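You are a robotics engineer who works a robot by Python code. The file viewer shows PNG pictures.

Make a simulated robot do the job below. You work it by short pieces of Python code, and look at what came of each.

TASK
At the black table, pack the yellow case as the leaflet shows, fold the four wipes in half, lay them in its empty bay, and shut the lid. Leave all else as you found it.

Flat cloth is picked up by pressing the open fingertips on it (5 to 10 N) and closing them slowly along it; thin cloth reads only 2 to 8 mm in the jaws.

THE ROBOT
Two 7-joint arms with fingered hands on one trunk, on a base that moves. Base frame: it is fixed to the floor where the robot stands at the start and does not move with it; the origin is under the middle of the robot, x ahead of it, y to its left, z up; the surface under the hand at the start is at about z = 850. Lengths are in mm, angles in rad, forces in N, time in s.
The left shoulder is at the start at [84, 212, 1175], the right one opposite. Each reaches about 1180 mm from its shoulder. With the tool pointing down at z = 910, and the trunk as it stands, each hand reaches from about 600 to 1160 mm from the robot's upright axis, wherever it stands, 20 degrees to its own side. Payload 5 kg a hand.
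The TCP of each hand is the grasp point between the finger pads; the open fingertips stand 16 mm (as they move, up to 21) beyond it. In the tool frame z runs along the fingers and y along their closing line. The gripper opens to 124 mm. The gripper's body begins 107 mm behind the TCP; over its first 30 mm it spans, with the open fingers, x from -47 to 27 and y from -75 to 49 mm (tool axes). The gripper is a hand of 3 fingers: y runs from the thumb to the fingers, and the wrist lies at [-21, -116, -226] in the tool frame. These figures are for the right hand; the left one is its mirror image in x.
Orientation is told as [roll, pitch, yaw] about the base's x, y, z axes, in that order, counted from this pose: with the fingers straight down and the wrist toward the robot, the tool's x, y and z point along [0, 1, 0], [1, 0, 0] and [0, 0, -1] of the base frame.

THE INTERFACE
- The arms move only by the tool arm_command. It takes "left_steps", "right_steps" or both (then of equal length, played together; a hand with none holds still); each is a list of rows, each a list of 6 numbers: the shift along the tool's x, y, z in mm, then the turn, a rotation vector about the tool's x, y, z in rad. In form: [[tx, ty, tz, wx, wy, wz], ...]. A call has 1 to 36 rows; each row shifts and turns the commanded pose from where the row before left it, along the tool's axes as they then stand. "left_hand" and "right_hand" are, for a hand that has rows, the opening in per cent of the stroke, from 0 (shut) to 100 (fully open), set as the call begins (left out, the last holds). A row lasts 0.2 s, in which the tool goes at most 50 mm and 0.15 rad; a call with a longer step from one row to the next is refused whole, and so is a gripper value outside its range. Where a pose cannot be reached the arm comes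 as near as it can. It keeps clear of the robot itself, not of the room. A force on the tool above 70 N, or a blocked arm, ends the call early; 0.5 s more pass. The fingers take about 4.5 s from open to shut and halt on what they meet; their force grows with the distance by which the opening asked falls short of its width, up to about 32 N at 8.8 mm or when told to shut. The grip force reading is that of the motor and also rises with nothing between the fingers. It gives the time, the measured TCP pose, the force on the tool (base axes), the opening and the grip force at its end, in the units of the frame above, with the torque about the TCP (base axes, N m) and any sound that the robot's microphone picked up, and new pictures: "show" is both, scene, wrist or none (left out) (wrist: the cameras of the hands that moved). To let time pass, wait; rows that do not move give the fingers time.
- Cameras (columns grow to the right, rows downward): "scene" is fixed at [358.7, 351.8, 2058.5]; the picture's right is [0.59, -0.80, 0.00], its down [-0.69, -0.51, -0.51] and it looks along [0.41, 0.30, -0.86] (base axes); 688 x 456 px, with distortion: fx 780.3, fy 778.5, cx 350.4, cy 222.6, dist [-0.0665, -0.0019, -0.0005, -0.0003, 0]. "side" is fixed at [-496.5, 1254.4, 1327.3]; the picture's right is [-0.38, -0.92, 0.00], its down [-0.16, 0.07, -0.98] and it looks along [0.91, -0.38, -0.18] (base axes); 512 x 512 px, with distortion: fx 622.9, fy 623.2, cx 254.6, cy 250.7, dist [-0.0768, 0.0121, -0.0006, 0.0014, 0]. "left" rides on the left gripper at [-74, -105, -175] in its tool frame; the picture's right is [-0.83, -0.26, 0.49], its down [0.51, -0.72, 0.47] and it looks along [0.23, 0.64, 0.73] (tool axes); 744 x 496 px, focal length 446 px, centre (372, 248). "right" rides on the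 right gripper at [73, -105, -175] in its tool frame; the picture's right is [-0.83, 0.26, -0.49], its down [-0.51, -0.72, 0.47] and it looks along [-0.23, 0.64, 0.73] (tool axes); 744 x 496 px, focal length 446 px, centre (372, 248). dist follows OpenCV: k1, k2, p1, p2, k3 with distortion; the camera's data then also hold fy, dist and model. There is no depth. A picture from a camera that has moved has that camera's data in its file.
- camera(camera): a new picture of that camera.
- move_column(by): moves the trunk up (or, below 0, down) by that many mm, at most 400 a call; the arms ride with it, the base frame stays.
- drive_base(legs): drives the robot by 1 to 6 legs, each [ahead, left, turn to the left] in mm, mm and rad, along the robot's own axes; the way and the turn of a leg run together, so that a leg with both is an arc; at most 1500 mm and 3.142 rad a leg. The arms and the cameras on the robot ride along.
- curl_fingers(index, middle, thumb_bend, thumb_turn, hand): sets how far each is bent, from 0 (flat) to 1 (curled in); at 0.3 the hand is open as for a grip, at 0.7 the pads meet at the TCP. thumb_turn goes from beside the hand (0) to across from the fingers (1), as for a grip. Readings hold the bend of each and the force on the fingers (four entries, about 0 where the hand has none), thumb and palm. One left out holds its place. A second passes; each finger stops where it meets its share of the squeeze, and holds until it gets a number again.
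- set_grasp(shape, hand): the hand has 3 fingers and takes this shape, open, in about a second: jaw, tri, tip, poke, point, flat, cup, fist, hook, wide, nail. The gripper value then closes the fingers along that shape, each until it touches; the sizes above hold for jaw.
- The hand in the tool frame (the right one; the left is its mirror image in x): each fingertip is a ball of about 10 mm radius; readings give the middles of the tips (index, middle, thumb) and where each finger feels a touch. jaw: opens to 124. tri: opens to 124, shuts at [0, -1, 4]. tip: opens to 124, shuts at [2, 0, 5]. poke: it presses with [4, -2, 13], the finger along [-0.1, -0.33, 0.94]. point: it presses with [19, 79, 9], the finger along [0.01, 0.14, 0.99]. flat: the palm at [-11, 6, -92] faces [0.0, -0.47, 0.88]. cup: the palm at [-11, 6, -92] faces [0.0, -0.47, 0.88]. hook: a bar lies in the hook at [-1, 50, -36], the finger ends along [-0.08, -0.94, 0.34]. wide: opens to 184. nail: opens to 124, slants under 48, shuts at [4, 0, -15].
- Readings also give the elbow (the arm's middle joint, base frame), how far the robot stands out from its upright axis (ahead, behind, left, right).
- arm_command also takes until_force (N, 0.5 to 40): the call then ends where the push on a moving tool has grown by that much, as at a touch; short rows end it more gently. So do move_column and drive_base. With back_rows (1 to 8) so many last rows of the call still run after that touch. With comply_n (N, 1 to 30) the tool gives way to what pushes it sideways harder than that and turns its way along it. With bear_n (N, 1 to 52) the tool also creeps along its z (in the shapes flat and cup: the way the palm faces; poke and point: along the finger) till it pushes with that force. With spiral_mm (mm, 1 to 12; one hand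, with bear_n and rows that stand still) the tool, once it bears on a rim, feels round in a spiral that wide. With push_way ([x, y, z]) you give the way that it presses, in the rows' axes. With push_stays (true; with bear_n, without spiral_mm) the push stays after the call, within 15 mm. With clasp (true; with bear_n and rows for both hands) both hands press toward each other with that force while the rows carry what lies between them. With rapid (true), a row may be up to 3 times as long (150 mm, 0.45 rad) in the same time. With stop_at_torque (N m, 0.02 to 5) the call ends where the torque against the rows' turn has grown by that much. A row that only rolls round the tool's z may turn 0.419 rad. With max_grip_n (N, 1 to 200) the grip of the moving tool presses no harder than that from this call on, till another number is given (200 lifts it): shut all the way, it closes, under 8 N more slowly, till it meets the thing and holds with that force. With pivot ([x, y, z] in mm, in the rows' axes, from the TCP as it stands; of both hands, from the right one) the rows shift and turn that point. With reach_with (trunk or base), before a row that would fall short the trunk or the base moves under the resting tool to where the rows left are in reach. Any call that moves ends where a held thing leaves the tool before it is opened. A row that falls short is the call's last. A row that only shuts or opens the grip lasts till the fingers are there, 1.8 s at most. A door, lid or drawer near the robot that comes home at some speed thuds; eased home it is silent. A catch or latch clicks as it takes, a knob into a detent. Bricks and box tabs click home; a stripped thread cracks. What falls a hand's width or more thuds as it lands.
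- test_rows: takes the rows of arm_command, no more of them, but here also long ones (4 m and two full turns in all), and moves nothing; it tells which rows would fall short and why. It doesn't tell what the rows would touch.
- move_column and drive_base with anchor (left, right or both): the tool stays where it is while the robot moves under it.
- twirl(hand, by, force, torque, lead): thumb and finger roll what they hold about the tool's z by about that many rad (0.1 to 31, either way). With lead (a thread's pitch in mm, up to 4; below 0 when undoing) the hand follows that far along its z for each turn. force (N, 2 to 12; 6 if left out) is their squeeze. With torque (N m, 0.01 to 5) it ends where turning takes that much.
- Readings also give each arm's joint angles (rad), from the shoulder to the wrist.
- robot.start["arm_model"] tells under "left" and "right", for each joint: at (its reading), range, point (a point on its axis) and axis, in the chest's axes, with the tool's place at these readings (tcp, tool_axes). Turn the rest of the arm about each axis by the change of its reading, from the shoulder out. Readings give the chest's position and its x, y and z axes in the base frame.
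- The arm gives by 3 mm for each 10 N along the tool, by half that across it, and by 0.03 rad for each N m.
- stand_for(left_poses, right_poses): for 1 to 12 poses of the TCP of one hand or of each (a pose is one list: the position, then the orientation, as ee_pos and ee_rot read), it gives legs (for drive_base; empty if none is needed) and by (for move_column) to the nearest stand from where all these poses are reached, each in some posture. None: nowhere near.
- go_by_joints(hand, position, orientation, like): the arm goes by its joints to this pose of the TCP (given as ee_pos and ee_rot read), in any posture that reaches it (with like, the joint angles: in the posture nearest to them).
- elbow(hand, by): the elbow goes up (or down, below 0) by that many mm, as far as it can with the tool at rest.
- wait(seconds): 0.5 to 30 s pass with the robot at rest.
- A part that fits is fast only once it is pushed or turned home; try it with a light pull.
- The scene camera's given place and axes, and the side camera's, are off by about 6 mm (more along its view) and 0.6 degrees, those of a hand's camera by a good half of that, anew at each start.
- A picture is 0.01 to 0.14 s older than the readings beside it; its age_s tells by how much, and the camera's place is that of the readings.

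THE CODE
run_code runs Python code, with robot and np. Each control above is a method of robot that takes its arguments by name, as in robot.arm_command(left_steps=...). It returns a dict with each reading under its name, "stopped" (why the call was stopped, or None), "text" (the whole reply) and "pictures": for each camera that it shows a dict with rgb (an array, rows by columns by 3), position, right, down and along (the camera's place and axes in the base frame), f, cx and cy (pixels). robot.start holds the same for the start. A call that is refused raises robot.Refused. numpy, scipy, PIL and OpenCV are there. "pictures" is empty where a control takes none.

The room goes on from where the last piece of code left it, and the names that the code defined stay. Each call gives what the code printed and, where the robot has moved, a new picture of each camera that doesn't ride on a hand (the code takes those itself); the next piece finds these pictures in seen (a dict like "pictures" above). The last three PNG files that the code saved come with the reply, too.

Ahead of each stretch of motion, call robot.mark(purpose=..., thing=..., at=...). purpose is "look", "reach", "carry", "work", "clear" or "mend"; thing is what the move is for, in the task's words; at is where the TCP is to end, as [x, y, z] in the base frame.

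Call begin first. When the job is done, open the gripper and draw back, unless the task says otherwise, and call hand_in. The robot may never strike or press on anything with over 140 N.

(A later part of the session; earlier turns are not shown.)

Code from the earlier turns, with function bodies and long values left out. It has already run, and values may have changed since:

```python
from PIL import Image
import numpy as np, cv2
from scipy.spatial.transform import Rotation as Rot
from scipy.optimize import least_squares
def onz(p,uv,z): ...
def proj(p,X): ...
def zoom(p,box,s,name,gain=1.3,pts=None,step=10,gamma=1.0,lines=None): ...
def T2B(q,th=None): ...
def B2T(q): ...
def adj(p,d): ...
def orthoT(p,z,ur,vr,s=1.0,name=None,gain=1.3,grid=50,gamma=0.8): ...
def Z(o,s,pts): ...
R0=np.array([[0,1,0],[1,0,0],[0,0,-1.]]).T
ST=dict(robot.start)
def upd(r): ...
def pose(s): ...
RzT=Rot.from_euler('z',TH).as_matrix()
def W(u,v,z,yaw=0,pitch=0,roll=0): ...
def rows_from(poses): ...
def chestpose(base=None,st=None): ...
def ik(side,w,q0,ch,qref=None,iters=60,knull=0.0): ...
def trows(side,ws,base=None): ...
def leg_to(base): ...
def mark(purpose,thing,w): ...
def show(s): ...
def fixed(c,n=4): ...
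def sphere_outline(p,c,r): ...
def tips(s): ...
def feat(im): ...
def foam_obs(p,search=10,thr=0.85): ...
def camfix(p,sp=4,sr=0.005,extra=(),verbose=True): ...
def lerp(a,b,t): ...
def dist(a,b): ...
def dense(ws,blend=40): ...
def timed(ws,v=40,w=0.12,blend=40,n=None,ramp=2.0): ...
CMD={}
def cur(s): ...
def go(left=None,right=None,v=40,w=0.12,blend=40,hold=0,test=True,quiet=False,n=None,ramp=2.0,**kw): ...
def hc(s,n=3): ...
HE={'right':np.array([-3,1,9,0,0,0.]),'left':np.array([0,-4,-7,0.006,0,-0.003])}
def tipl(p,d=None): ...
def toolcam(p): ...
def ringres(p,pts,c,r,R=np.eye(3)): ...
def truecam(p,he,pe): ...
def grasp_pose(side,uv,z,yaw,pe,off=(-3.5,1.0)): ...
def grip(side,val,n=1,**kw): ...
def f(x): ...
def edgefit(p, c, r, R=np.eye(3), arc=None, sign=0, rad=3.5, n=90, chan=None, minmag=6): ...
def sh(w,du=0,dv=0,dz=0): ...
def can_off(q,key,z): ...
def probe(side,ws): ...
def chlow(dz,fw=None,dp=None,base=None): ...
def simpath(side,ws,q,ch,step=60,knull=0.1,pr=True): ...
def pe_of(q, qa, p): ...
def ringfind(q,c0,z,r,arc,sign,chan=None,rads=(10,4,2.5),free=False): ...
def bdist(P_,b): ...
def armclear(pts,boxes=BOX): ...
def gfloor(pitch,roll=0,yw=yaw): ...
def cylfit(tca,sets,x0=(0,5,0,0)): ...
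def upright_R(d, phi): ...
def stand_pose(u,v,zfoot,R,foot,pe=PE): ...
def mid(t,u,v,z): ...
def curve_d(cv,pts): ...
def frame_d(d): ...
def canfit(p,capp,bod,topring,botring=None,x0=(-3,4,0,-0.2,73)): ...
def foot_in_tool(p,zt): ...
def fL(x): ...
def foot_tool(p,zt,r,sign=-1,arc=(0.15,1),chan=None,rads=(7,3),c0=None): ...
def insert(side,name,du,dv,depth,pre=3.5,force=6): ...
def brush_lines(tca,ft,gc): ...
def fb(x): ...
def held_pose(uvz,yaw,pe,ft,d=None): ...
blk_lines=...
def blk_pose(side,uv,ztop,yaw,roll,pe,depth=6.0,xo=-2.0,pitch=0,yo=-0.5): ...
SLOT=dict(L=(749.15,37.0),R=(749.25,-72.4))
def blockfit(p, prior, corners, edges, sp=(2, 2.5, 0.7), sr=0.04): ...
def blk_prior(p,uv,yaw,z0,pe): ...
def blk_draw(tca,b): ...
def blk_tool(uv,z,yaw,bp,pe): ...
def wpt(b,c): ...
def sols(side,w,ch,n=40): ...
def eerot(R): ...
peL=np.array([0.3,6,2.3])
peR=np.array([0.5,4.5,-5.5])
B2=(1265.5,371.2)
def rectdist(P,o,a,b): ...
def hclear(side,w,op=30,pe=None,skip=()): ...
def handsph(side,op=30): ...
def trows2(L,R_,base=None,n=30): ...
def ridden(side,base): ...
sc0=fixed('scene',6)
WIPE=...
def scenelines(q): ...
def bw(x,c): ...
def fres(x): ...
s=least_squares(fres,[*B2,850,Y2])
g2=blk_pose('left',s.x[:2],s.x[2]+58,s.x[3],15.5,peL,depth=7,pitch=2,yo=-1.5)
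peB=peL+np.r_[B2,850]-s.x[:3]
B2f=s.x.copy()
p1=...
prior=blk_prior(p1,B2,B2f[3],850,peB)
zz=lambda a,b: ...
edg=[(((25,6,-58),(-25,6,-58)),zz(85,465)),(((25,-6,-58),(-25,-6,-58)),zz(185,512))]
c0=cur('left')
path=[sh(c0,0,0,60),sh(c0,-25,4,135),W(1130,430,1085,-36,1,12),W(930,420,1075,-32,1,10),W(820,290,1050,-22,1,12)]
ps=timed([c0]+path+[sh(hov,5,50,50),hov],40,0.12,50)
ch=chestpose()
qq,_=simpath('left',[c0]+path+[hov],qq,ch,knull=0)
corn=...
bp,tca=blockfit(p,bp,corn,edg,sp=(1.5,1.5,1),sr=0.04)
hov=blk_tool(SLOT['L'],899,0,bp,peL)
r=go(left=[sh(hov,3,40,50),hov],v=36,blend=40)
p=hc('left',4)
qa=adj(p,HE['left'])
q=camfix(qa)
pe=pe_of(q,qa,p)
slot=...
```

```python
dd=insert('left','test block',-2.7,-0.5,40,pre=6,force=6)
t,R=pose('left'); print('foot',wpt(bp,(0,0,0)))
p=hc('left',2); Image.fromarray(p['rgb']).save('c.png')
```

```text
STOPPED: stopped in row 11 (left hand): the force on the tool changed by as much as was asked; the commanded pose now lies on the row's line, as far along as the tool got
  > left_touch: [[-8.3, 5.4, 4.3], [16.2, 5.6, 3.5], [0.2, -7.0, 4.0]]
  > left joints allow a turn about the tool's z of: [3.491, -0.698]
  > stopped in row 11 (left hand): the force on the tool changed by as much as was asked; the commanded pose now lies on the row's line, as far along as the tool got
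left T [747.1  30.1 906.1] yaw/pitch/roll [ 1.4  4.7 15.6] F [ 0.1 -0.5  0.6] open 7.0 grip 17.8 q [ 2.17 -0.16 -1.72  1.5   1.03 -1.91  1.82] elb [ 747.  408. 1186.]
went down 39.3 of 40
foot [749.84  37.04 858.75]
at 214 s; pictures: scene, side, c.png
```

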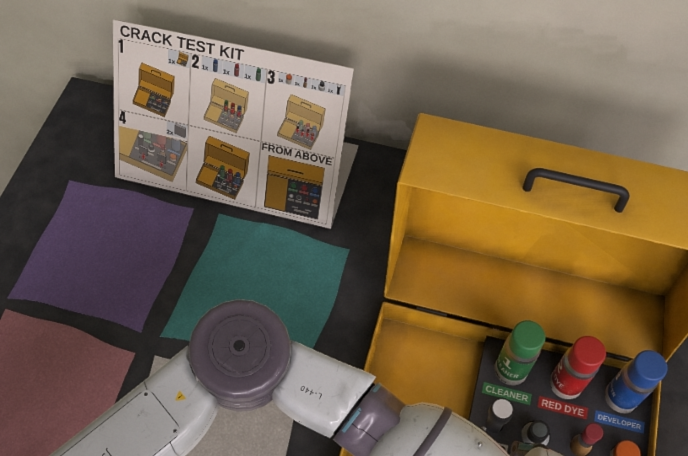

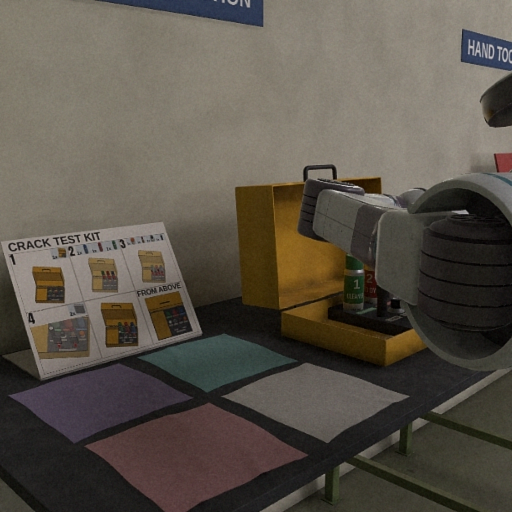

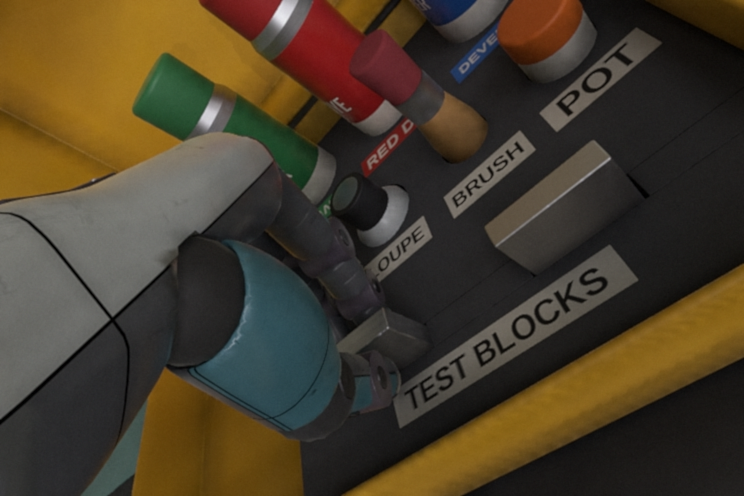

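```python
from scipy import ndimage as ndi
from scipy.spatial import cKDTree
def omask(p,ur,vr,seed,z=851,s=2.0,tol=None):
    im=orthoT(p,z,ur,vr,s,None,gain=1,grid=0,gamma=1).astype(float)
    im=cv2.GaussianBlur(im,(0,0),1.0)
    i,j=int((ur[1]-seed[0])*s),int((vr[1]-seed[1])*s)
    c=np.median(im[i-20:i+20,j-20:j+20].reshape(-1,3),0)
    dark=np.percentile(im[im.sum(2)>5].reshape(-1,3).sum(1),12)
    bg=np.median(im[(im.sum(2)>5)&(im.sum(2)<dark*1.15)].reshape(-1,3),0)
    d=c-bg; t=(im-bg)@d/(d@d); res=np.linalg.norm(im-bg-t[...,None]*d,axis=2)
    m=(t>0.5)&(res<0.28*np.linalg.norm(d)+4)
    m=ndi.binary_opening(m,iterations=2); lab,_=ndi.label(m); m=ndi.binary_fill_holes(lab==lab[i,j])
    cs=max(cv2.findContours(m.astype(np.uint8),cv2.RETR_EXTERNAL,cv2.CHAIN_APPROX_NONE)[0],key=len)[:,0,:].astype(float)
    # keep only edge points that border on the bare table
    out=ndi.binary_dilation(m,iterations=int(4*s))&~ndi.binary_dilation(m,iterations=int(2.5*s))
    isbg=(np.linalg.norm(im-bg,axis=2)<0.22*np.linalg.norm(d)+6)&(im.sum(2)>5)
    oi=np.argwhere(out); tr=cKDTree(oi); k=tr.query(cs[:,::-1])[1]; good=isbg[oi[k,0],oi[k,1]]
    return np.c_[ur[1]-cs[:,1]/s,vr[1]-cs[:,0]/s],good
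REF={}
for k,seed in [('teal',(980,505)),('purple',(980,790)),('white',(760,510)),('pink',(760,770))]:
    c,g=omask(sc0,(seed[0]-230,1125 if seed[0]>900 else 842),(seed[1]-160,seed[1]+165),seed); REF[k]=c[g]
    print(k,len(c),g.sum())
    for u in ([865,892,940,980,1030,1074,1095] if seed[0]>900 else [730,760,790,810]):
        b=c[g][np.abs(c[g][:,0]-u)<3]; l=b[b[:,1]>seed[1]+90,1]; r_=b[b[:,1]<seed[1]-90,1]
        if len(l) and len(r_): print('   u',u,'L',l.mean().round(1),'R',r_.mean().round(1),'mid',((l.mean()+r_.mean())/2).round(1),'w',(l.mean()-r_.mean()).round(1))
    b=c[g][np.abs(c[g][:,1]-seed[1])<5]; print('   ends',b[:,0].min(),b[:,0].max())
def pairclear(wl,wr,op=48):
    Cl,rl=handsph('left',op); Cr,rr_=handsph('right',op)
    Pl=Cl@wl[1].T+wl[0]; Pr=Cr@wr[1].T+wr[0]
    return round(float((np.linalg.norm(Pl[:,None]-Pr[None],axis=2)-rl[:,None]-rr_[None]).min()))
def pinch_poses(near,far,z,peL_,peR_):
    ya=np.degrees(np.arctan2(far[1]-near[1],far[0]-near[0]))
    return W(*(np.r_[far,z]-[3,0,0]-peL_),-90+ya,1.5,0),W(*(np.r_[near,z]-[3,0,0]-peR_),90+ya,1.5,0)
wl,wr=pinch_poses((892,512),(1074,503),851+14.5+40,peL,peR)
c0=cur('left')
Lp=[sh(c0,0,0,70),W(790,200,1050,-25,2,10),W(930,470,1030,-70,1,2),wl]
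Rp=[W(640,-190,1125,58),W(700,100,1090,75),W(800,400,1010,86),wr]
n=max(len(timed([cur('left')]+Lp,45,0.13,50)),len(timed([cur('right')]+Rp,45,0.13,50)))-1
pl=timed([cur('left')]+Lp,45,0.13,50,n); pr=timed([cur('right')]+Rp,45,0.13,50,n)
print(n,[pairclear(a,b) for a,b in zip(pl,pr)]); print([hclear('left',w,48)[0][:2] for w in pl]); print([hclear('right',w,48)[0][:2] for w in pr])
print(robot.test_rows(left_steps=rows_from(pl),right_steps=rows_from(pr))['text'])
```

```text
teal 1995 1995
   u 865 L 637.6 R 389.8 mid 513.7 w 247.8
   u 892 L 635.3 R 388.1 mid 511.7 w 247.2
   u 940 L 633.8 R 382.4 mid 508.1 w 251.4
   u 980 L 631.5 R 377.4 mid 504.4 w 254.1
   u 1030 L 626.0 R 377.5 mid 501.8 w 248.5
   u 1074 L 625.0 R 379.0 mid 502.0 w 246.0
   u 1095 L 626.8 R 388.0 mid 507.4 w 238.9
   ends 856.5 1110.5
purple 2394 2120
   u 865 L 922.2 R 674.0 mid 798.1 w 248.3
   u 892 L 921.5 R 674.4 mid 798.0 w 247.1
   u 940 L 922.5 R 670.7 mid 796.6 w 251.8
   u 980 L 922.0 R 667.4 mid 794.7 w 254.6
   u 1030 L 919.5 R 669.2 mid 794.4 w 250.3
   u 1074 L 925.8 R 673.4 mid 799.6 w 252.4
   u 1095 L 904.8 R 674.5 mid 789.6 w 230.2
   ends 857.0 1125.0
white 1544 1037
   u 730 L 629.1 R 377.9 mid 503.5 w 251.2
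   u 760 L 628.3 R 380.5 mid 504.4 w 247.9
   u 790 L 630.4 R 383.2 mid 506.8 w 247.1
   u 810 L 633.2 R 384.7 mid 509.0 w 248.5
   ends 830.0 830.5
pink 1567 878
   ends 827.0 828.5
21 [109, 90, 48, 27, 32, 37, 46, 56, 65, 72, 79, 81, 85, 90, 96, 101, 106, 107, 107, 107, 107, 108]
[(-4, 'wallF'), (2, 'wallF'), (25, 'lamp'), (31, 'lamp'), (35, 'lamp'), (50, 'lamp'), (75, 'lamp'), (103, 'lamp'), (122, 'green'), (122, 'wallL'), (107, 'lidL'), (90, 'lidL'), (81, 'lidL'), (83, 'lidL'), (96, 'lidL'), (113, 'lidL'), (121, 'lidL'), (121, 'lidL'), (124, 'leaflet'), (89, 'leaflet'), (62, 'leaflet'), (51, 'leaflet')]
[(208, 'wallF'), (203, 'wallF'), (194, 'wallF'), (188, 'wallF'), (183, 'wallF'), (177, 'wallF'), (172, 'wallF'), (160, 'lamp'), (152, 'lamp'), (151, 'lamp'), (147, 'wallF'), (138, 'wallF'), (125, 'wallL'), (114, 'wallL'), (103, 'wallL'), (97, 'wallL'), (101, 'wallL'), (107, 'wallL'), (110, 'lidL'), (95, 'lidL'), (90, 'lidL'), (89, 'lidL')]
every row is in reach
left fingertips at the last pose, as now bent (base frame): [[810.0, 841.0, 898.0], [833.0, 848.0, 899.0], [809.0, 868.0, 899.0]]
right fingertips at the last pose, as now bent (base frame): [[625.0, 818.0, 907.0], [647.0, 826.0, 907.0], [649.0, 775.0, 908.0]]
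at 214 s; pictures: scene, side
```

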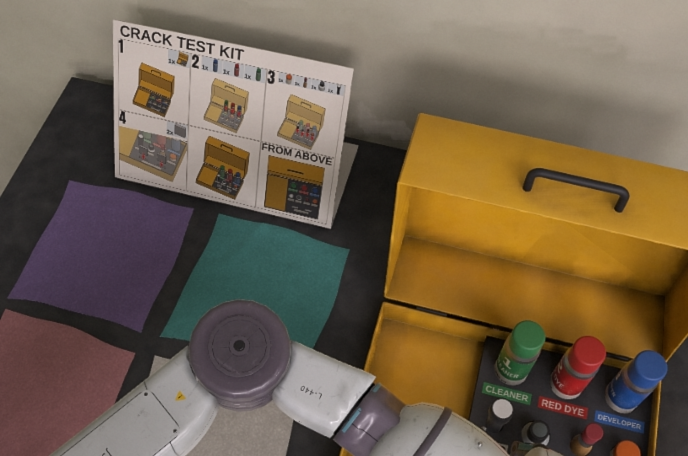

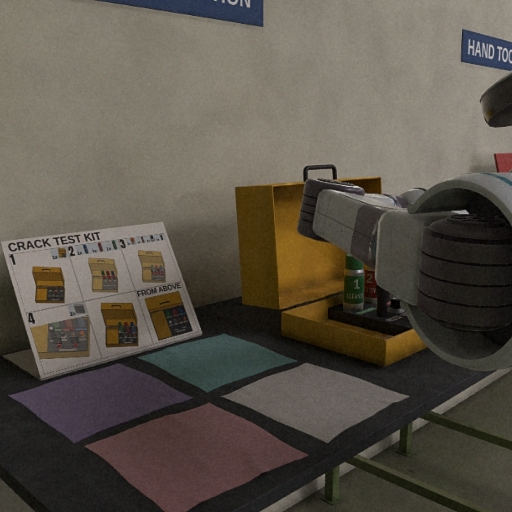

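```python
BOX2={'table':((536,-360,810),(1336,1036,850)),'case':((690,-157,850),(988,291,911)),'small':((825,-125,850),(865,90,966)),'cans':((911,-134,850),(966,97,1025)),'lid':((992,-158,904),(1150,291,1250))}
def simc(side,ws,q,ch,knull=0):
    for a,b in zip(ws[:-1],ws[1:]):
        q,out=simpath(side,[a,b],q,ch,knull=knull,pr=False)
        print('  ',B2T(b[0]).round(),q.round(2),'err',round(max(o[1] for o in out)),'elb',out[-1][3][3].round(),min(armclear(o[3],BOX2) for o in out))
    return q
ch=chestpose()
seqR=[cur('right')]+Rp+[sh(wr,0,0,-40),sh(wr,0,0,130),W(745,290,1010,90),W(745,170,885,90),W(745,170,1000,90),W(600,505,950,90),W(600,505,866,90),W(600,505,1030,90),W(745,170,885,90),W(745,170,1000,90),W(890,795,950,90),W(890,795,866,90)]
seqL=[cur('left')]+Lp+[sh(wl,0,0,-40),sh(wl,0,0,130),W(925,290,1010,-90),W(925,170,885,-90,0,6),W(925,170,1000,-90),W(790,505,950,-90),W(790,505,866,-90)]
for kn in (0,0.1):
    print('knull',kn); simc('right',seqR,np.array(ST['right_joint angles']),ch,kn)
simc('left',seqL,np.array(ST['left_joint angles']),ch,0.1)
```

```text
knull 0
   [ 640. -190. 1125.] [ 1.97  1.33 -0.99  1.57  2.1  -1.66 -0.95] err 0 elb [ 200. -226. 1168.] (365, 'fore', 'table')
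   [ 700.  100. 1090.] [ 1.97  1.06 -1.05  1.96  2.06 -1.46 -0.67] err 0 elb [ 329. -209. 1147.] (243, 'fore', 'lid')
   [ 800.  400. 1010.] [ 1.97  0.48 -1.24  1.85  1.8  -1.28 -0.48] err 0 elb [ 563.  -61. 1114.] (114, 'fore', 'lid')
   [889. 508. 911.] [ 1.89  0.21 -1.33  1.54  1.69 -1.18 -0.6 ] err 0 elb [ 625.   47. 1066.] (64, 'fore', 'lid')
   [889. 508. 871.] [ 1.84  0.21 -1.36  1.53  1.66 -1.14 -0.63] err 0 elb [ 620.   48. 1045.] (61, 'elbow', 'case')
   [ 889.  508. 1041.] [ 2.03  0.19 -1.24  1.52  1.79 -1.29 -0.53] err 0 elb [ 640.   53. 1136.] (64, 'fore', 'lid')
   [ 745.  290. 1010.] [ 1.91  0.7  -1.16  1.97  1.91 -1.36 -0.64] err 0 elb [ 478. -135. 1102.] (64, 'fore', 'lid')
   [745. 170. 885.] [ 1.73  0.88 -1.18  1.89  1.88 -1.34 -0.97] err 0 elb [ 390. -173. 1055.] (91, 'fore', 'small')
   [ 745.  170. 1000.] [ 1.87  0.87 -1.11  1.89  1.99 -1.45 -0.87] err 0 elb [ 409. -175. 1100.] (161, 'fore', 'lid')
   [600. 505. 950.] [ 1.89  0.42 -1.34  2.31  1.52 -1.17 -0.03] err 0 elb [ 573.  -39. 1073.] (110, 'elbow', 'case')
   [600. 505. 866.] [ 1.78  0.45 -1.45  2.3   1.36 -1.11 -0.09] err 0 elb [ 552.  -43. 1022.] (82, 'elbow', 'table')
   [ 600.  505. 1030.] [ 2.    0.4  -1.23  2.29  1.67 -1.22  0.  ] err 0 elb [ 588.  -32. 1123.] (109, 'elbow', 'case')
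   [745. 170. 885.] [ 1.73  0.88 -1.19  1.89  1.88 -1.33 -0.97] err 0 elb [ 390. -174. 1056.] (91, 'fore', 'small')
   [ 745.  170. 1000.] [ 1.87  0.87 -1.12  1.89  1.99 -1.45 -0.87] err 0 elb [ 408. -175. 1101.] (161, 'fore', 'lid')
   [890. 795. 950.] [ 1.98 -0.35 -1.37  1.09  1.64 -1.16 -0.52] err 0 elb [ 679.  307. 1115.] (102, 'elbow', 'case')
   [890. 795. 866.] [ 1.88 -0.35 -1.44  1.07  1.6  -1.08 -0.57] err 0 elb [ 671.  307. 1070.] (71, 'elbow', 'case')
knull 0.1
   [ 640. -190. 1125.] [ 1.97  1.33 -0.99  1.57  2.1  -1.66 -0.95] err 0 elb [ 200. -226. 1168.] (365, 'fore', 'table')
   [ 700.  100. 1090.] [ 1.95  1.05 -1.02  1.96  2.06 -1.47 -0.67] err 0 elb [ 330. -209. 1143.] (243, 'fore', 'lid')
   [ 800.  400. 1010.] [ 1.95  0.47 -1.21  1.85  1.78 -1.3  -0.47] err 0 elb [ 563.  -58. 1104.] (114, 'fore', 'lid')
   [889. 508. 911.] [ 1.86  0.2  -1.29  1.54  1.66 -1.21 -0.6 ] err 0 elb [ 624.   51. 1053.] (64, 'fore', 'lid')
   [889. 508. 871.] [ 1.81  0.2  -1.31  1.53  1.62 -1.18 -0.63] err 0 elb [ 618.   53. 1030.] (49, 'elbow', 'case')
   [ 889.  508. 1041.] [ 1.99  0.18 -1.19  1.52  1.75 -1.33 -0.53] err 0 elb [ 641.   58. 1120.] (64, 'fore', 'lid')
   [ 745.  290. 1010.] [ 1.88  0.69 -1.12  1.97  1.89 -1.39 -0.63] err 0 elb [ 480. -131. 1090.] (64, 'fore', 'lid')
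   [745. 170. 885.] [ 1.7   0.88 -1.15  1.89  1.87 -1.35 -0.96] err 0 elb [ 390. -171. 1046.] (91, 'fore', 'small')
   [ 745.  170. 1000.] [ 1.85  0.86 -1.09  1.89  1.98 -1.47 -0.86] err 0 elb [ 410. -174. 1094.] (161, 'fore', 'lid')
   [600. 505. 950.] [ 1.87  0.42 -1.33  2.31  1.51 -1.18 -0.03] err 0 elb [ 572.  -37. 1067.] (105, 'elbow', 'case')
   [600. 505. 866.] [ 1.76  0.44 -1.43  2.3   1.36 -1.12 -0.09] err 0 elb [ 550.  -41. 1014.] (74, 'elbow', 'table')
   [ 600.  505. 1030.] [ 1.98  0.39 -1.22  2.29  1.66 -1.24  0.01] err 0 elb [ 588.  -31. 1117.] (103, 'elbow', 'case')
   [745. 170. 885.] [ 1.72  0.88 -1.17  1.89  1.87 -1.34 -0.97] err 0 elb [ 390. -173. 1052.] (91, 'fore', 'small')
   [ 745.  170. 1000.] [ 1.86  0.87 -1.11  1.89  1.99 -1.46 -0.87] err 0 elb [ 409. -175. 1099.] (161, 'fore', 'lid')
   [890. 795. 950.] [ 1.98 -0.35 -1.36  1.09  1.63 -1.16 -0.52] err 0 elb [ 679.  307. 1113.] (94, 'elbow', 'case')
   [890. 795. 866.] [ 1.88 -0.35 -1.43  1.07  1.58 -1.09 -0.57] err 0 elb [ 671.  308. 1067.] (68, 'elbow', 'case')
   [747.  30. 976.] [ 2.33 -0.16 -1.74  1.5   1.19 -1.88  1.82] err 0 elb [ 738.  409. 1261.] (191, 'elbow', 'lid')
   [ 790.  200. 1050.] [ 2.44  0.38 -1.66  2.03  1.15 -1.58  1.47] err 0 elb [ 797.  660. 1307.] (212, 'elbow', 'lid')
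   [ 930.  470. 1030.] [ 2.07  1.1  -1.32  1.95  1.63 -1.1  -0.07] err 0 elb [ 699.  971. 1166.] (187, 'fore', 'lid')
   [1071.  497.  903.] [ 1.84  0.88 -1.21  1.35  1.9  -1.25 -0.94] err 0 elb [ 749.  888. 1090.] (150, 'elbow', 'table')
   [1071.  497.  863.] [ 1.77  0.87 -1.18  1.34  1.87 -1.22 -0.97] err 0 elb [ 746.  885. 1068.] (128, 'elbow', 'table')
   [1071.  497. 1033.] [ 1.96  0.86 -1.1   1.34  1.88 -1.43 -0.84] err 0 elb [ 761.  876. 1130.] (158, 'elbow', 'table')
   [ 925.  290. 1010.] [ 1.94  0.69 -1.17  1.7   1.64 -1.25 -0.29] err 0 elb [ 790.  801. 1111.] (59, 'fore', 'lid')
   [925. 170. 885.] [ 1.83  0.48 -1.28  1.59  1.36 -1.07 -0.25] err 0 elb [ 799.  707. 1053.] (4, 'fore', 'lid')
   [ 925.  170. 1000.] [ 1.95  0.45 -1.19  1.52  1.54 -1.23 -0.24] err 0 elb [ 811.  690. 1106.] (-19, 'fore', 'lid')
   [790. 505. 950.] [ 1.68  1.24 -1.05  2.22  1.73 -1.12 -0.35] err 0 elb [ 639. 1023. 1107.] (20, 'fore', 'lid')
   [790. 505. 866.] [ 1.56  1.24 -1.11  2.2   1.62 -1.   -0.41] err 0 elb [ 631. 1025. 1084.] (144, 'elbow', 'table')
at 214 s; pictures: none, as the robot has not moved
```

```python
c0=cur('left')
mark('clear','test block',Lp[1])
grip('left',21)
r=go(left=[sh(c0,0,0,70),Lp[1]],v=45,w=0.13,blend=50)
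pk=hc('left',2); Image.fromarray(pk['rgb']).save('c.png')
mark('reach','teal wipe',wl)
r=go(left=Lp[2:],right=Rp,v=48,w=0.13,blend=60,left_hand=40,right_hand=40)
pL=hc('left',3); pR=hc('right',3)
qL=truecam(pL,HE['left'],np.r_[T2B(peL),0,0,0]); qR=truecam(pR,HE['right'],np.r_[T2B(peR),0,0,0])
def refl(q,k): 
    return proj(q,T2B(np.c_[REF[k][::12],np.full(len(REF[k][::12]),851)]))
zoom(pL,(0,0,744,496),1.4,'a.png',gain=1.4,gamma=0.8,pts=refl(qL,'teal'),step=0)
zoom(pR,(0,0,744,496),1.4,'b.png',gain=1.4,gamma=0.8,pts=refl(qR,'teal'),step=0)
```

```text
left T [747.1  30.1 905.8] yaw/pitch/roll [ 1.4  4.7 15.6] F [-0.  -0.1  0.2] open 24.8 grip 0.0 q [ 2.17 -0.16 -1.72  1.5   1.03 -1.91  1.82] elb [ 747.  408. 1186.]
  tips [[-7.8, 21.4, 5.2], [16.2, 21.9, 4.7], [0.8, -24.6, 3.2]] ff [0.0, 0.0, 0.1, 0.0, 0.0, 0.1] {'left_mean force': [0.1, -0.13, 0.8], 'right_mean force': [-0.21, 0.37, 0.11], "left joints allow a turn about the tool's z of": [3.491, -0.698]}
  > left joints allow a turn about the tool's z of: [4.189, -2.269]
left T [ 790.2  199.9 1049.4] yaw/pitch/roll [-25.1   1.9  10. ] F [ 0.3 -0.1  0.2] open 24.8 grip 0.0 q [ 2.42  0.38 -1.65  2.03  1.14 -1.59  1.47] elb [ 798.  659. 1302.]
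  > left joints allow a turn about the tool's z of: [2.094, -2.269]
  > right joints allow a turn about the tool's z of: [3.316, -2.443]
left T [1070.   497.7  902.5] yaw/pitch/roll [-92.7   1.7  -0.2] F [0.4 0.2 0. ] open 47.4 grip 0.1 q [ 2.03  0.91 -1.52  1.35  2.08 -1.12 -1.  ] elb [ 752.  895. 1143.]
right T [888.5 509.2 911.9] yaw/pitch/roll [87.3  1.4 -0.2] F [0.1 0.2 0. ] open 49.6 grip 0.1 q [ 1.88  0.21 -1.33  1.54  1.69 -1.18 -0.6 ] elb [ 627.   49. 1065.]
at 221 s; pictures: scene, side, c.png, a.png, b.png
```

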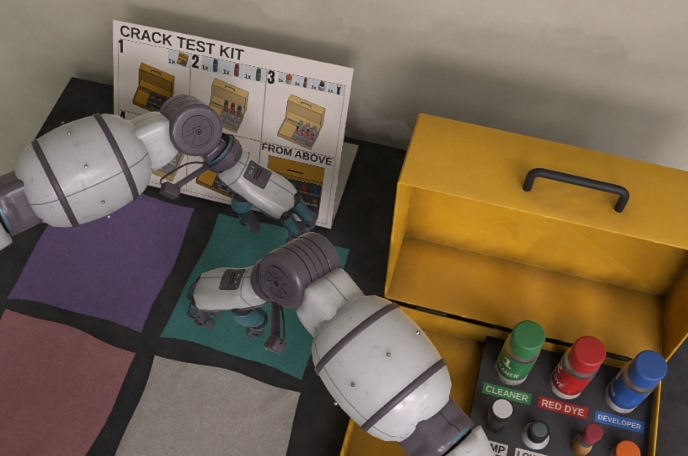

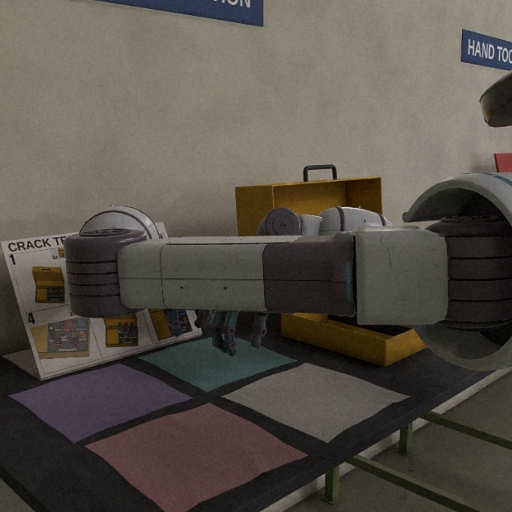

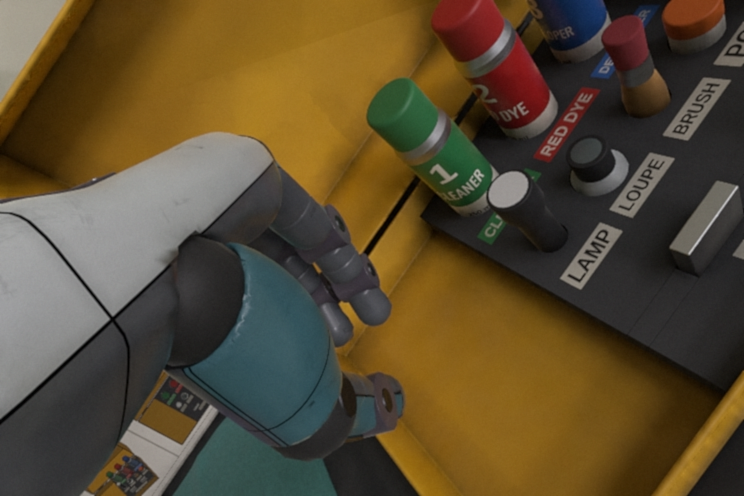

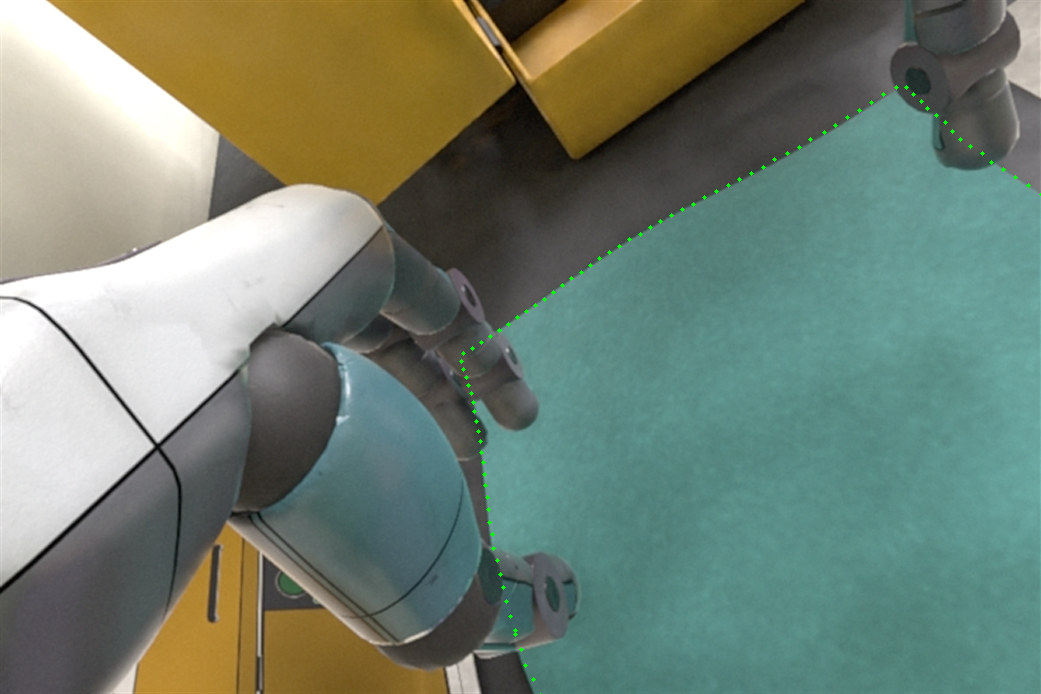

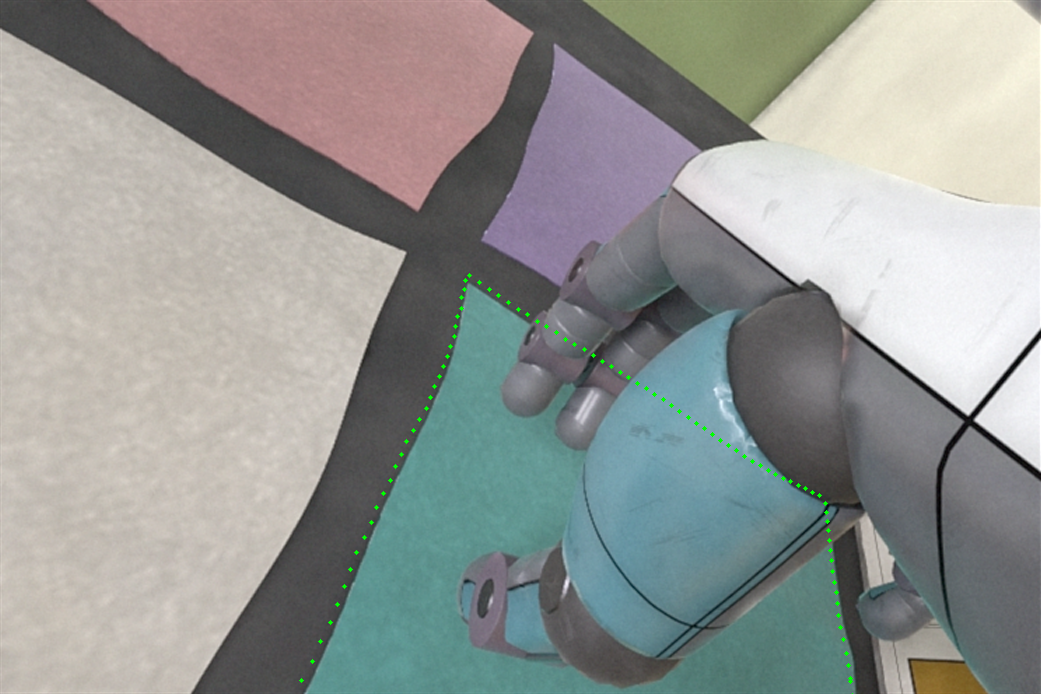

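```python
REF['purple']=REF['purple'][(REF['purple'][:,0]<1040)|((REF['purple'][:,1]<770)&(REF['purple'][:,0]<1112))]
CEN={k:np.mean(WIPE[k],0) for k in WIPE}
def occl(p,uv):
    m=np.zeros(p['rgb'].shape[:2],np.uint8)
    q=adj(p,HE[p['side']])
    for s_ in('left','right'):
        C,r_=handsph(s_,max(ST[s_+'_opening'],5)); w=pose(s_)
        for i,(c,rad) in enumerate(zip(C@w[1].T+w[0],r_)):
            if s_==p['side'] and i>=len(C)-6: continue
            d=(c-q['position'])@q['along']
            if d<25: continue
            cc=proj(q,c)[0]
            if np.abs(cc).max()<3000: cv2.circle(m,tuple(int(a) for a in cc),int(446*(rad+9)/d*1.15),1,-1)
    i=np.clip(uv.round().astype(int),0,[743,495]); return m[i[:,1],i[:,0]]>0
def wipefit(p,pe0,names,show_=None,sp=(3,3,3),sr=0.004):
    P_=[];N_=[]
    for k in names:
        c=REF[k]; tr=cKDTree(c)
        for a in c[::14]:
            nb=c[tr.query_ball_point(a,7)]
            if len(nb)<20: continue
            m_=nb.mean(0); uu,ss,vt=np.linalg.svd(nb-m_)
            if ss[1]>0.15*ss[0]: continue
            n_=vt[1]*np.sign(vt[1]@(m_-CEN[k])); P_.append([*(m_+n_*0.25),851]); N_.append([*n_,0])
    P_=np.array(P_);N_=np.array(N_); g=cv2.GaussianBlur(p['rgb'].astype(np.float32),(0,0),0.8).sum(2)
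    x=np.zeros(6); cam=lambda x:truecam(p,HE[p['side']],np.r_[T2B(pe0+x[:3]),x[3:]])
    for rngm in (9,4,3):
        q=cam(x); front=(T2B(P_)-q['position'])@q['along']>40
        uv=proj(q,T2B(P_)); ok=front&(uv[:,0]>12)&(uv[:,0]<732)&(uv[:,1]>12)&(uv[:,1]<484)&~occl(p,uv)&(np.linalg.norm(T2B(P_)-q['position'],axis=1)<520)
        ts=np.linspace(-rngm,rngm,61); obs=[]
        for a,n_ in zip(P_[ok],N_[ok]):
            u_=proj(q,T2B(a+ts[:,None]*n_)); pr_=ndi.map_coordinates(g,[u_[:,1],u_[:,0]],order=1,mode='nearest'); d=-np.gradient(ndi.gaussian_filter1d(pr_,1.5)); j=d.argmax()
            if 2<j<58 and pr_[0]-pr_[-1]>25: obs.append((a,n_,u_[j],np.linalg.norm(u_[-1]-u_[0])/(2*rngm)))
        def f(x):
            q=cam(x); return np.r_[[((B2T(onz(q,u,851))-a)@n_)/(0.7+1/sc_) for a,n_,u,sc_ in obs],x[:3]/np.array(sp)*3,x[3:]/sr*3]
        s_=least_squares(f,x,loss='soft_l1',x_scale=[1,1,1,.003,.003,.003]); x=s_.x
    print(p['side'],'n',len(obs),'pe',(pe0+x[:3]).round(1),'rot',np.degrees(x[3:]).round(2),'rms',np.sqrt(np.mean(s_.fun[:-6]**2)).round(2))
    if show_: zoom(p,(0,0,744,496),1.4,show_,gain=1.4,gamma=0.8,pts=proj(cam(x),T2B(np.array([o[0] for o in obs]))),step=0)
    return pe0+x[:3],cam(x)
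peL1,qL=wipefit(pL,peL,['teal','white'],'a.png'); peR1,qR=wipefit(pR,peR,['teal','white','purple','pink'],'b.png')
```

```text
left n 28 pe [0.2 5.6 2.6] rot [-0.02  0.03  0.03] rms 0.36
right n 164 pe [-2.7  6.3 -1.7] rot [ 0.02  0.1  -0.03] rms 0.23
at 221 s; pictures: a.png, b.png
```

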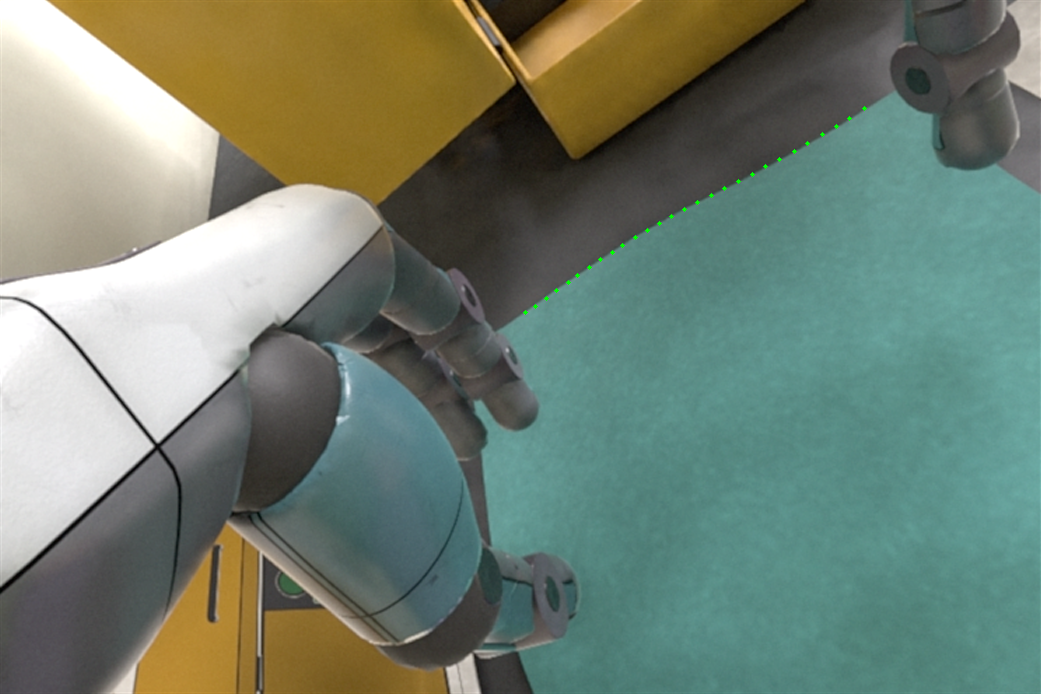

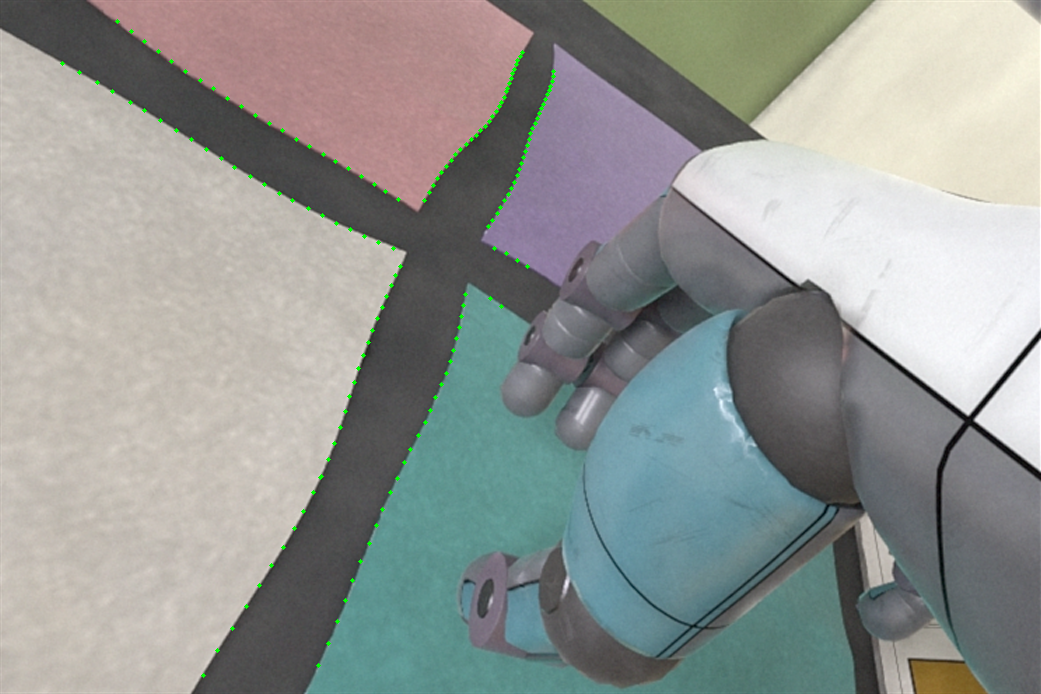

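```python
wl,wr=pinch_poses((892,511.7),(1074,502.5),851+14.5+2.5,peL1,peR1)
mark('reach','teal wipe',wl)
r=go(left=[wl],right=[wr],v=18)
def still(n,**kw):
    r=upd(robot.arm_command(left_steps=[[0.]*6]*n,right_steps=[[0.]*6]*n,**kw)); CMD.clear()
    if r['stopped']: print('STOPPED',r['stopped'])
    for s_ in('left','right'):
        show(s_); print('   tips',ST[s_+'_fingertips'],'ff',ST[s_+'_finger forces'],'touch',r.get(s_+'_touch'))
    for ln in r['text'].split('\n'):
        k=ln.split(':')[0]
        if k not in robot.start and k!='stopped' and 'joints allow' not in k and 'touch' not in k: print('  >',ln)
    print('t',r['time_s']); return r
r=still(4,bear_n=7)
def both(a='a.png',b='b.png',s=1.3,gain=1.3):
    pL=hc('left',2); pR=hc('right',2)
    zoom(pL,(0,0,744,496),s,a,gain=gain,gamma=0.85,step=0); zoom(pR,(0,0,744,496),s,b,gain=gain,gamma=0.85,step=0); return pL,pR
pL,pR=both()
```

```text
> left joints allow a turn about the tool's z of: [2.094, -2.269]
  > right joints allow a turn about the tool's z of: [3.316, -2.443]
left T [1069.7  497.5  864.4] yaw/pitch/roll [-92.6   1.7  -0.2] F [ 0.1 -0.  -0.1] open 47.4 grip 0.0 q [ 1.98  0.91 -1.52  1.34  2.06 -1.09 -1.03] elb [ 752.  894. 1125.]
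right T [892.  507.  870.3] yaw/pitch/roll [87.2  1.5 -0.3] F [-0.3  0.1  0.1] open 49.6 grip 0.1 q [ 1.84  0.21 -1.36  1.52  1.66 -1.14 -0.64] elb [ 621.   49. 1045.]
left T [1069.5  497.2  863.8] yaw/pitch/roll [-92.6   1.4  -0.1] F [ 0.1 -0.   7. ] open 48.8 grip 0.1 q [ 1.98  0.9  -1.52  1.34  2.06 -1.09 -1.03] elb [ 753.  892. 1124.]
   tips [[-7.9, 34.9, 5.0], [15.4, 34.4, 4.7], [0.4, -35.0, 2.9]] ff [0.1, 0.1, 0.0, 0.0, 0.8, 0.1] touch [None, None, [-5.3, -39.9, 15.4]]
right T [891.6 507.2 868.9] yaw/pitch/roll [87.3  1.1 -0.5] F [1.  0.6 7.5] open 49.2 grip 0.0 q [ 1.84  0.21 -1.36  1.52  1.66 -1.14 -0.64] elb [ 622.   51. 1044.]
   tips [[9.1, 34.4, 4.5], [-14.6, 33.9, 5.1], [-0.9, -34.4, 4.8]] ff [0.0, 0.0, 0.0, 0.0, 0.9, 0.0] touch [None, None, [4.6, -39.7, 16.3]]
  > left_mean force: [0.11, 0.14, 4.73]
  > right_mean force: [0.17, 0.31, 4.91]
t 223.9
at 224 s; pictures: scene, side, a.png, b.png
```

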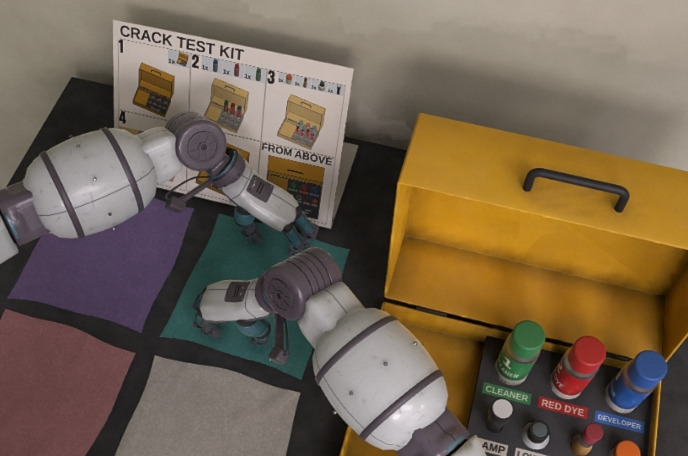

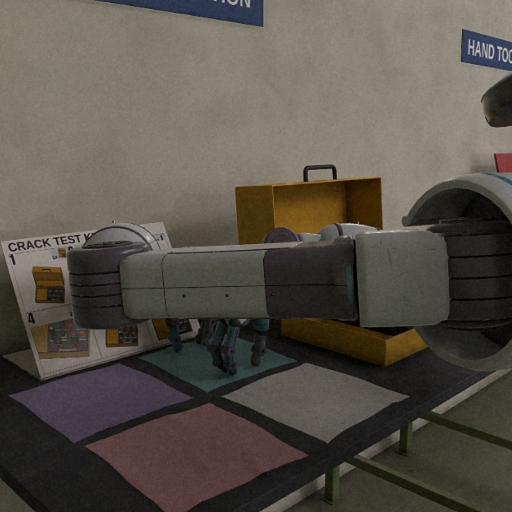

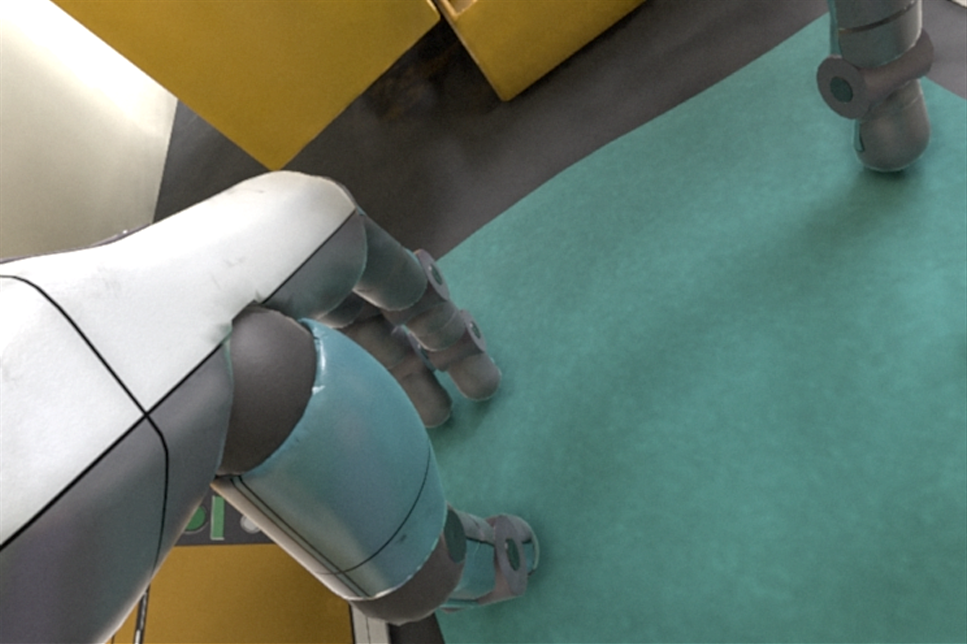

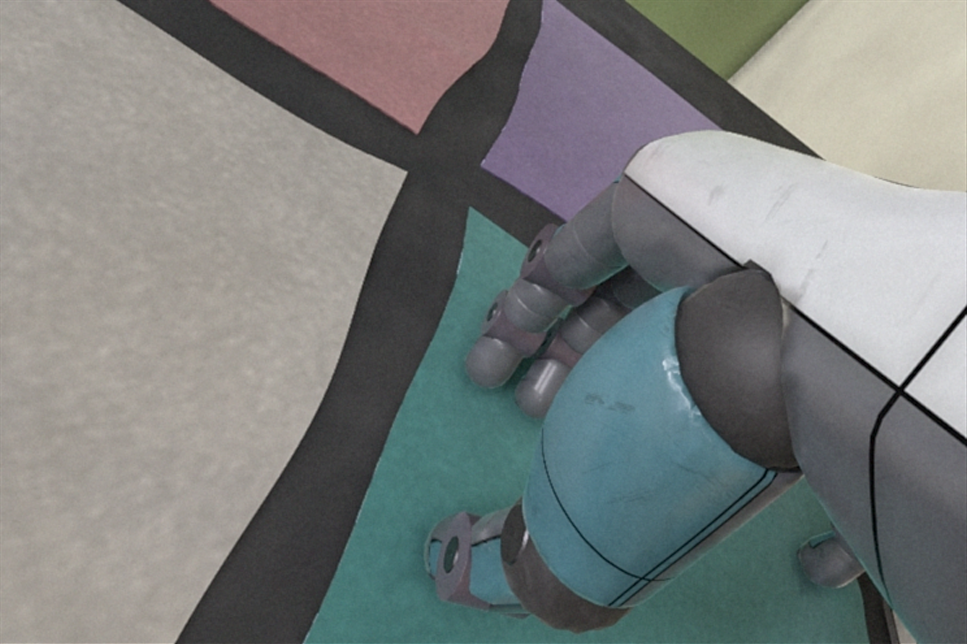

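```python
def rows2(L,R_,**kw):
    r=upd(robot.arm_command(left_steps=L,right_steps=R_,**kw)); CMD.clear()
    if r['stopped']: print('STOPPED',r['stopped'])
    for s_ in('left','right'):
        show(s_); print('   tips',ST[s_+'_fingertips'],'ff',ST[s_+'_finger forces'],'touch',r.get(s_+'_touch'),'tq',(pose(s_)[1].T@np.array(ST[s_+'_wrist_torque'])).round(3))
    for ln in r['text'].split('\n'):
        k=ln.split(':')[0]
        if k not in robot.start and k!='stopped' and 'joints allow' not in k and 'touch' not in k: print('  >',ln)
    print('t',r['time_s']); return r
mark('work','teal wipe',pose('left'))
rw_=[0,0.3,0.7,0.021,0,0]
r=rows2([rw_]*2+[[0.]*6],[rw_]*2+[[0.]*6],bear_n=7)
```

```text
left T [1069.3  495.9  863.2] yaw/pitch/roll [-93.1  -0.5   0. ] F [0.3 0.1 6. ] open 49.2 grip 0.2 q [ 1.99  0.89 -1.53  1.34  2.03 -1.1  -1.01] elb [ 756.  887. 1127.]
   tips [[-7.9, 34.9, 5.0], [15.4, 34.4, 4.7], [0.2, -36.0, 3.5]] ff [0.0, 0.0, 0.0, 0.0, 0.0, 0.0] touch None tq [-0.14 -0.03  0.  ]
right T [890.4 507.7 867.8] yaw/pitch/roll [86.9 -0.5 -0.1] F [-1.4  0.   7.4] open 51.1 grip 0.1 q [ 1.86  0.2  -1.37  1.51  1.65 -1.16 -0.61] elb [ 625.   53. 1049.]
   tips [[8.1, 34.2, 5.1], [-15.1, 34.3, 4.0], [1.5, -36.8, 3.3]] ff [0.4, 0.1, 0.0, 0.0, 0.1, 0.0] touch [[13.0, 36.0, 15.8], None, None] tq [-0.02  0.02 -0.  ]
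t 225.0
at 225 s; pictures: scene, side
```

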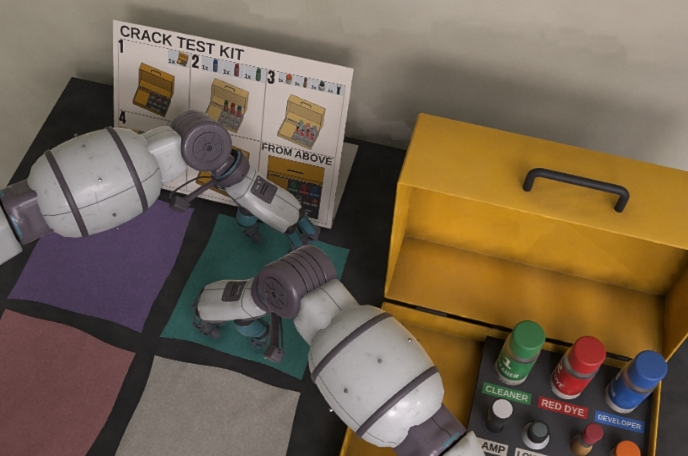

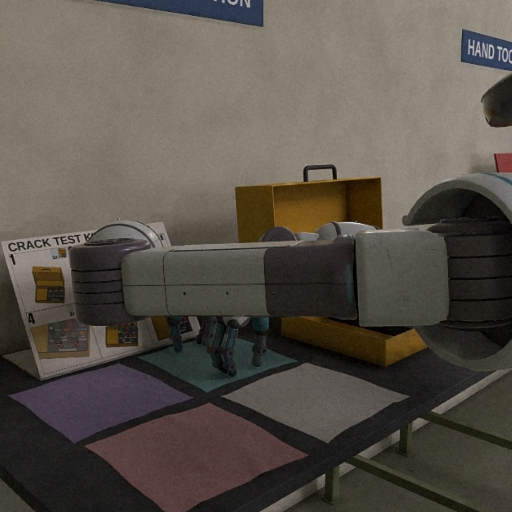

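```python
r=rows2([[0.]*6]*2,[[0.]*6]*2,bear_n=7,left_hand=0,right_hand=0,max_grip_n=18)
pL,pR=both()
```

```text
STOPPED stopped in row 1 (right hand): the held thing left the tool; the commanded pose is now the measured one
left T [1070.   495.   863.5] yaw/pitch/roll [-93.1  -0.6  -0.1] F [ 0.1 -0.6  1.3] open 20.0 grip 0.1 q [ 1.99  0.89 -1.52  1.34  2.03 -1.11 -1.  ] elb [ 756.  887. 1127.]
   tips [[-7.8, 32.4, 5.2], [16.5, 8.5, 4.2], [-0.2, -20.4, 3.6]] ff [0.3, 0.1, 0.1, 0.1, 0.0, 0.0] touch [[-13.3, 34.6, 17.2], None, None] tq [-0.04 -0.04  0.01]
right T [892.  508.  865.8] yaw/pitch/roll [86.8 -0.4  0. ] F [-0.1  0.4 -0.3] open 18.5 grip 18.0 q [ 1.85  0.2  -1.37  1.51  1.65 -1.16 -0.62] elb [ 624.   54. 1048.]
   tips [[8.1, 13.9, 2.2], [-15.0, 12.5, 1.8], [2.5, -2.6, -1.5]] ff [0.0, 0.0, 0.0, 0.0, 0.0, 0.0] touch None tq [ 0.03 -0.01  0.01]
  > stopped in row 1 (right hand): the held thing left the tool; the commanded pose is now the measured one
t 226.9
at 228 s; pictures: scene, side, a.png, b.png
```

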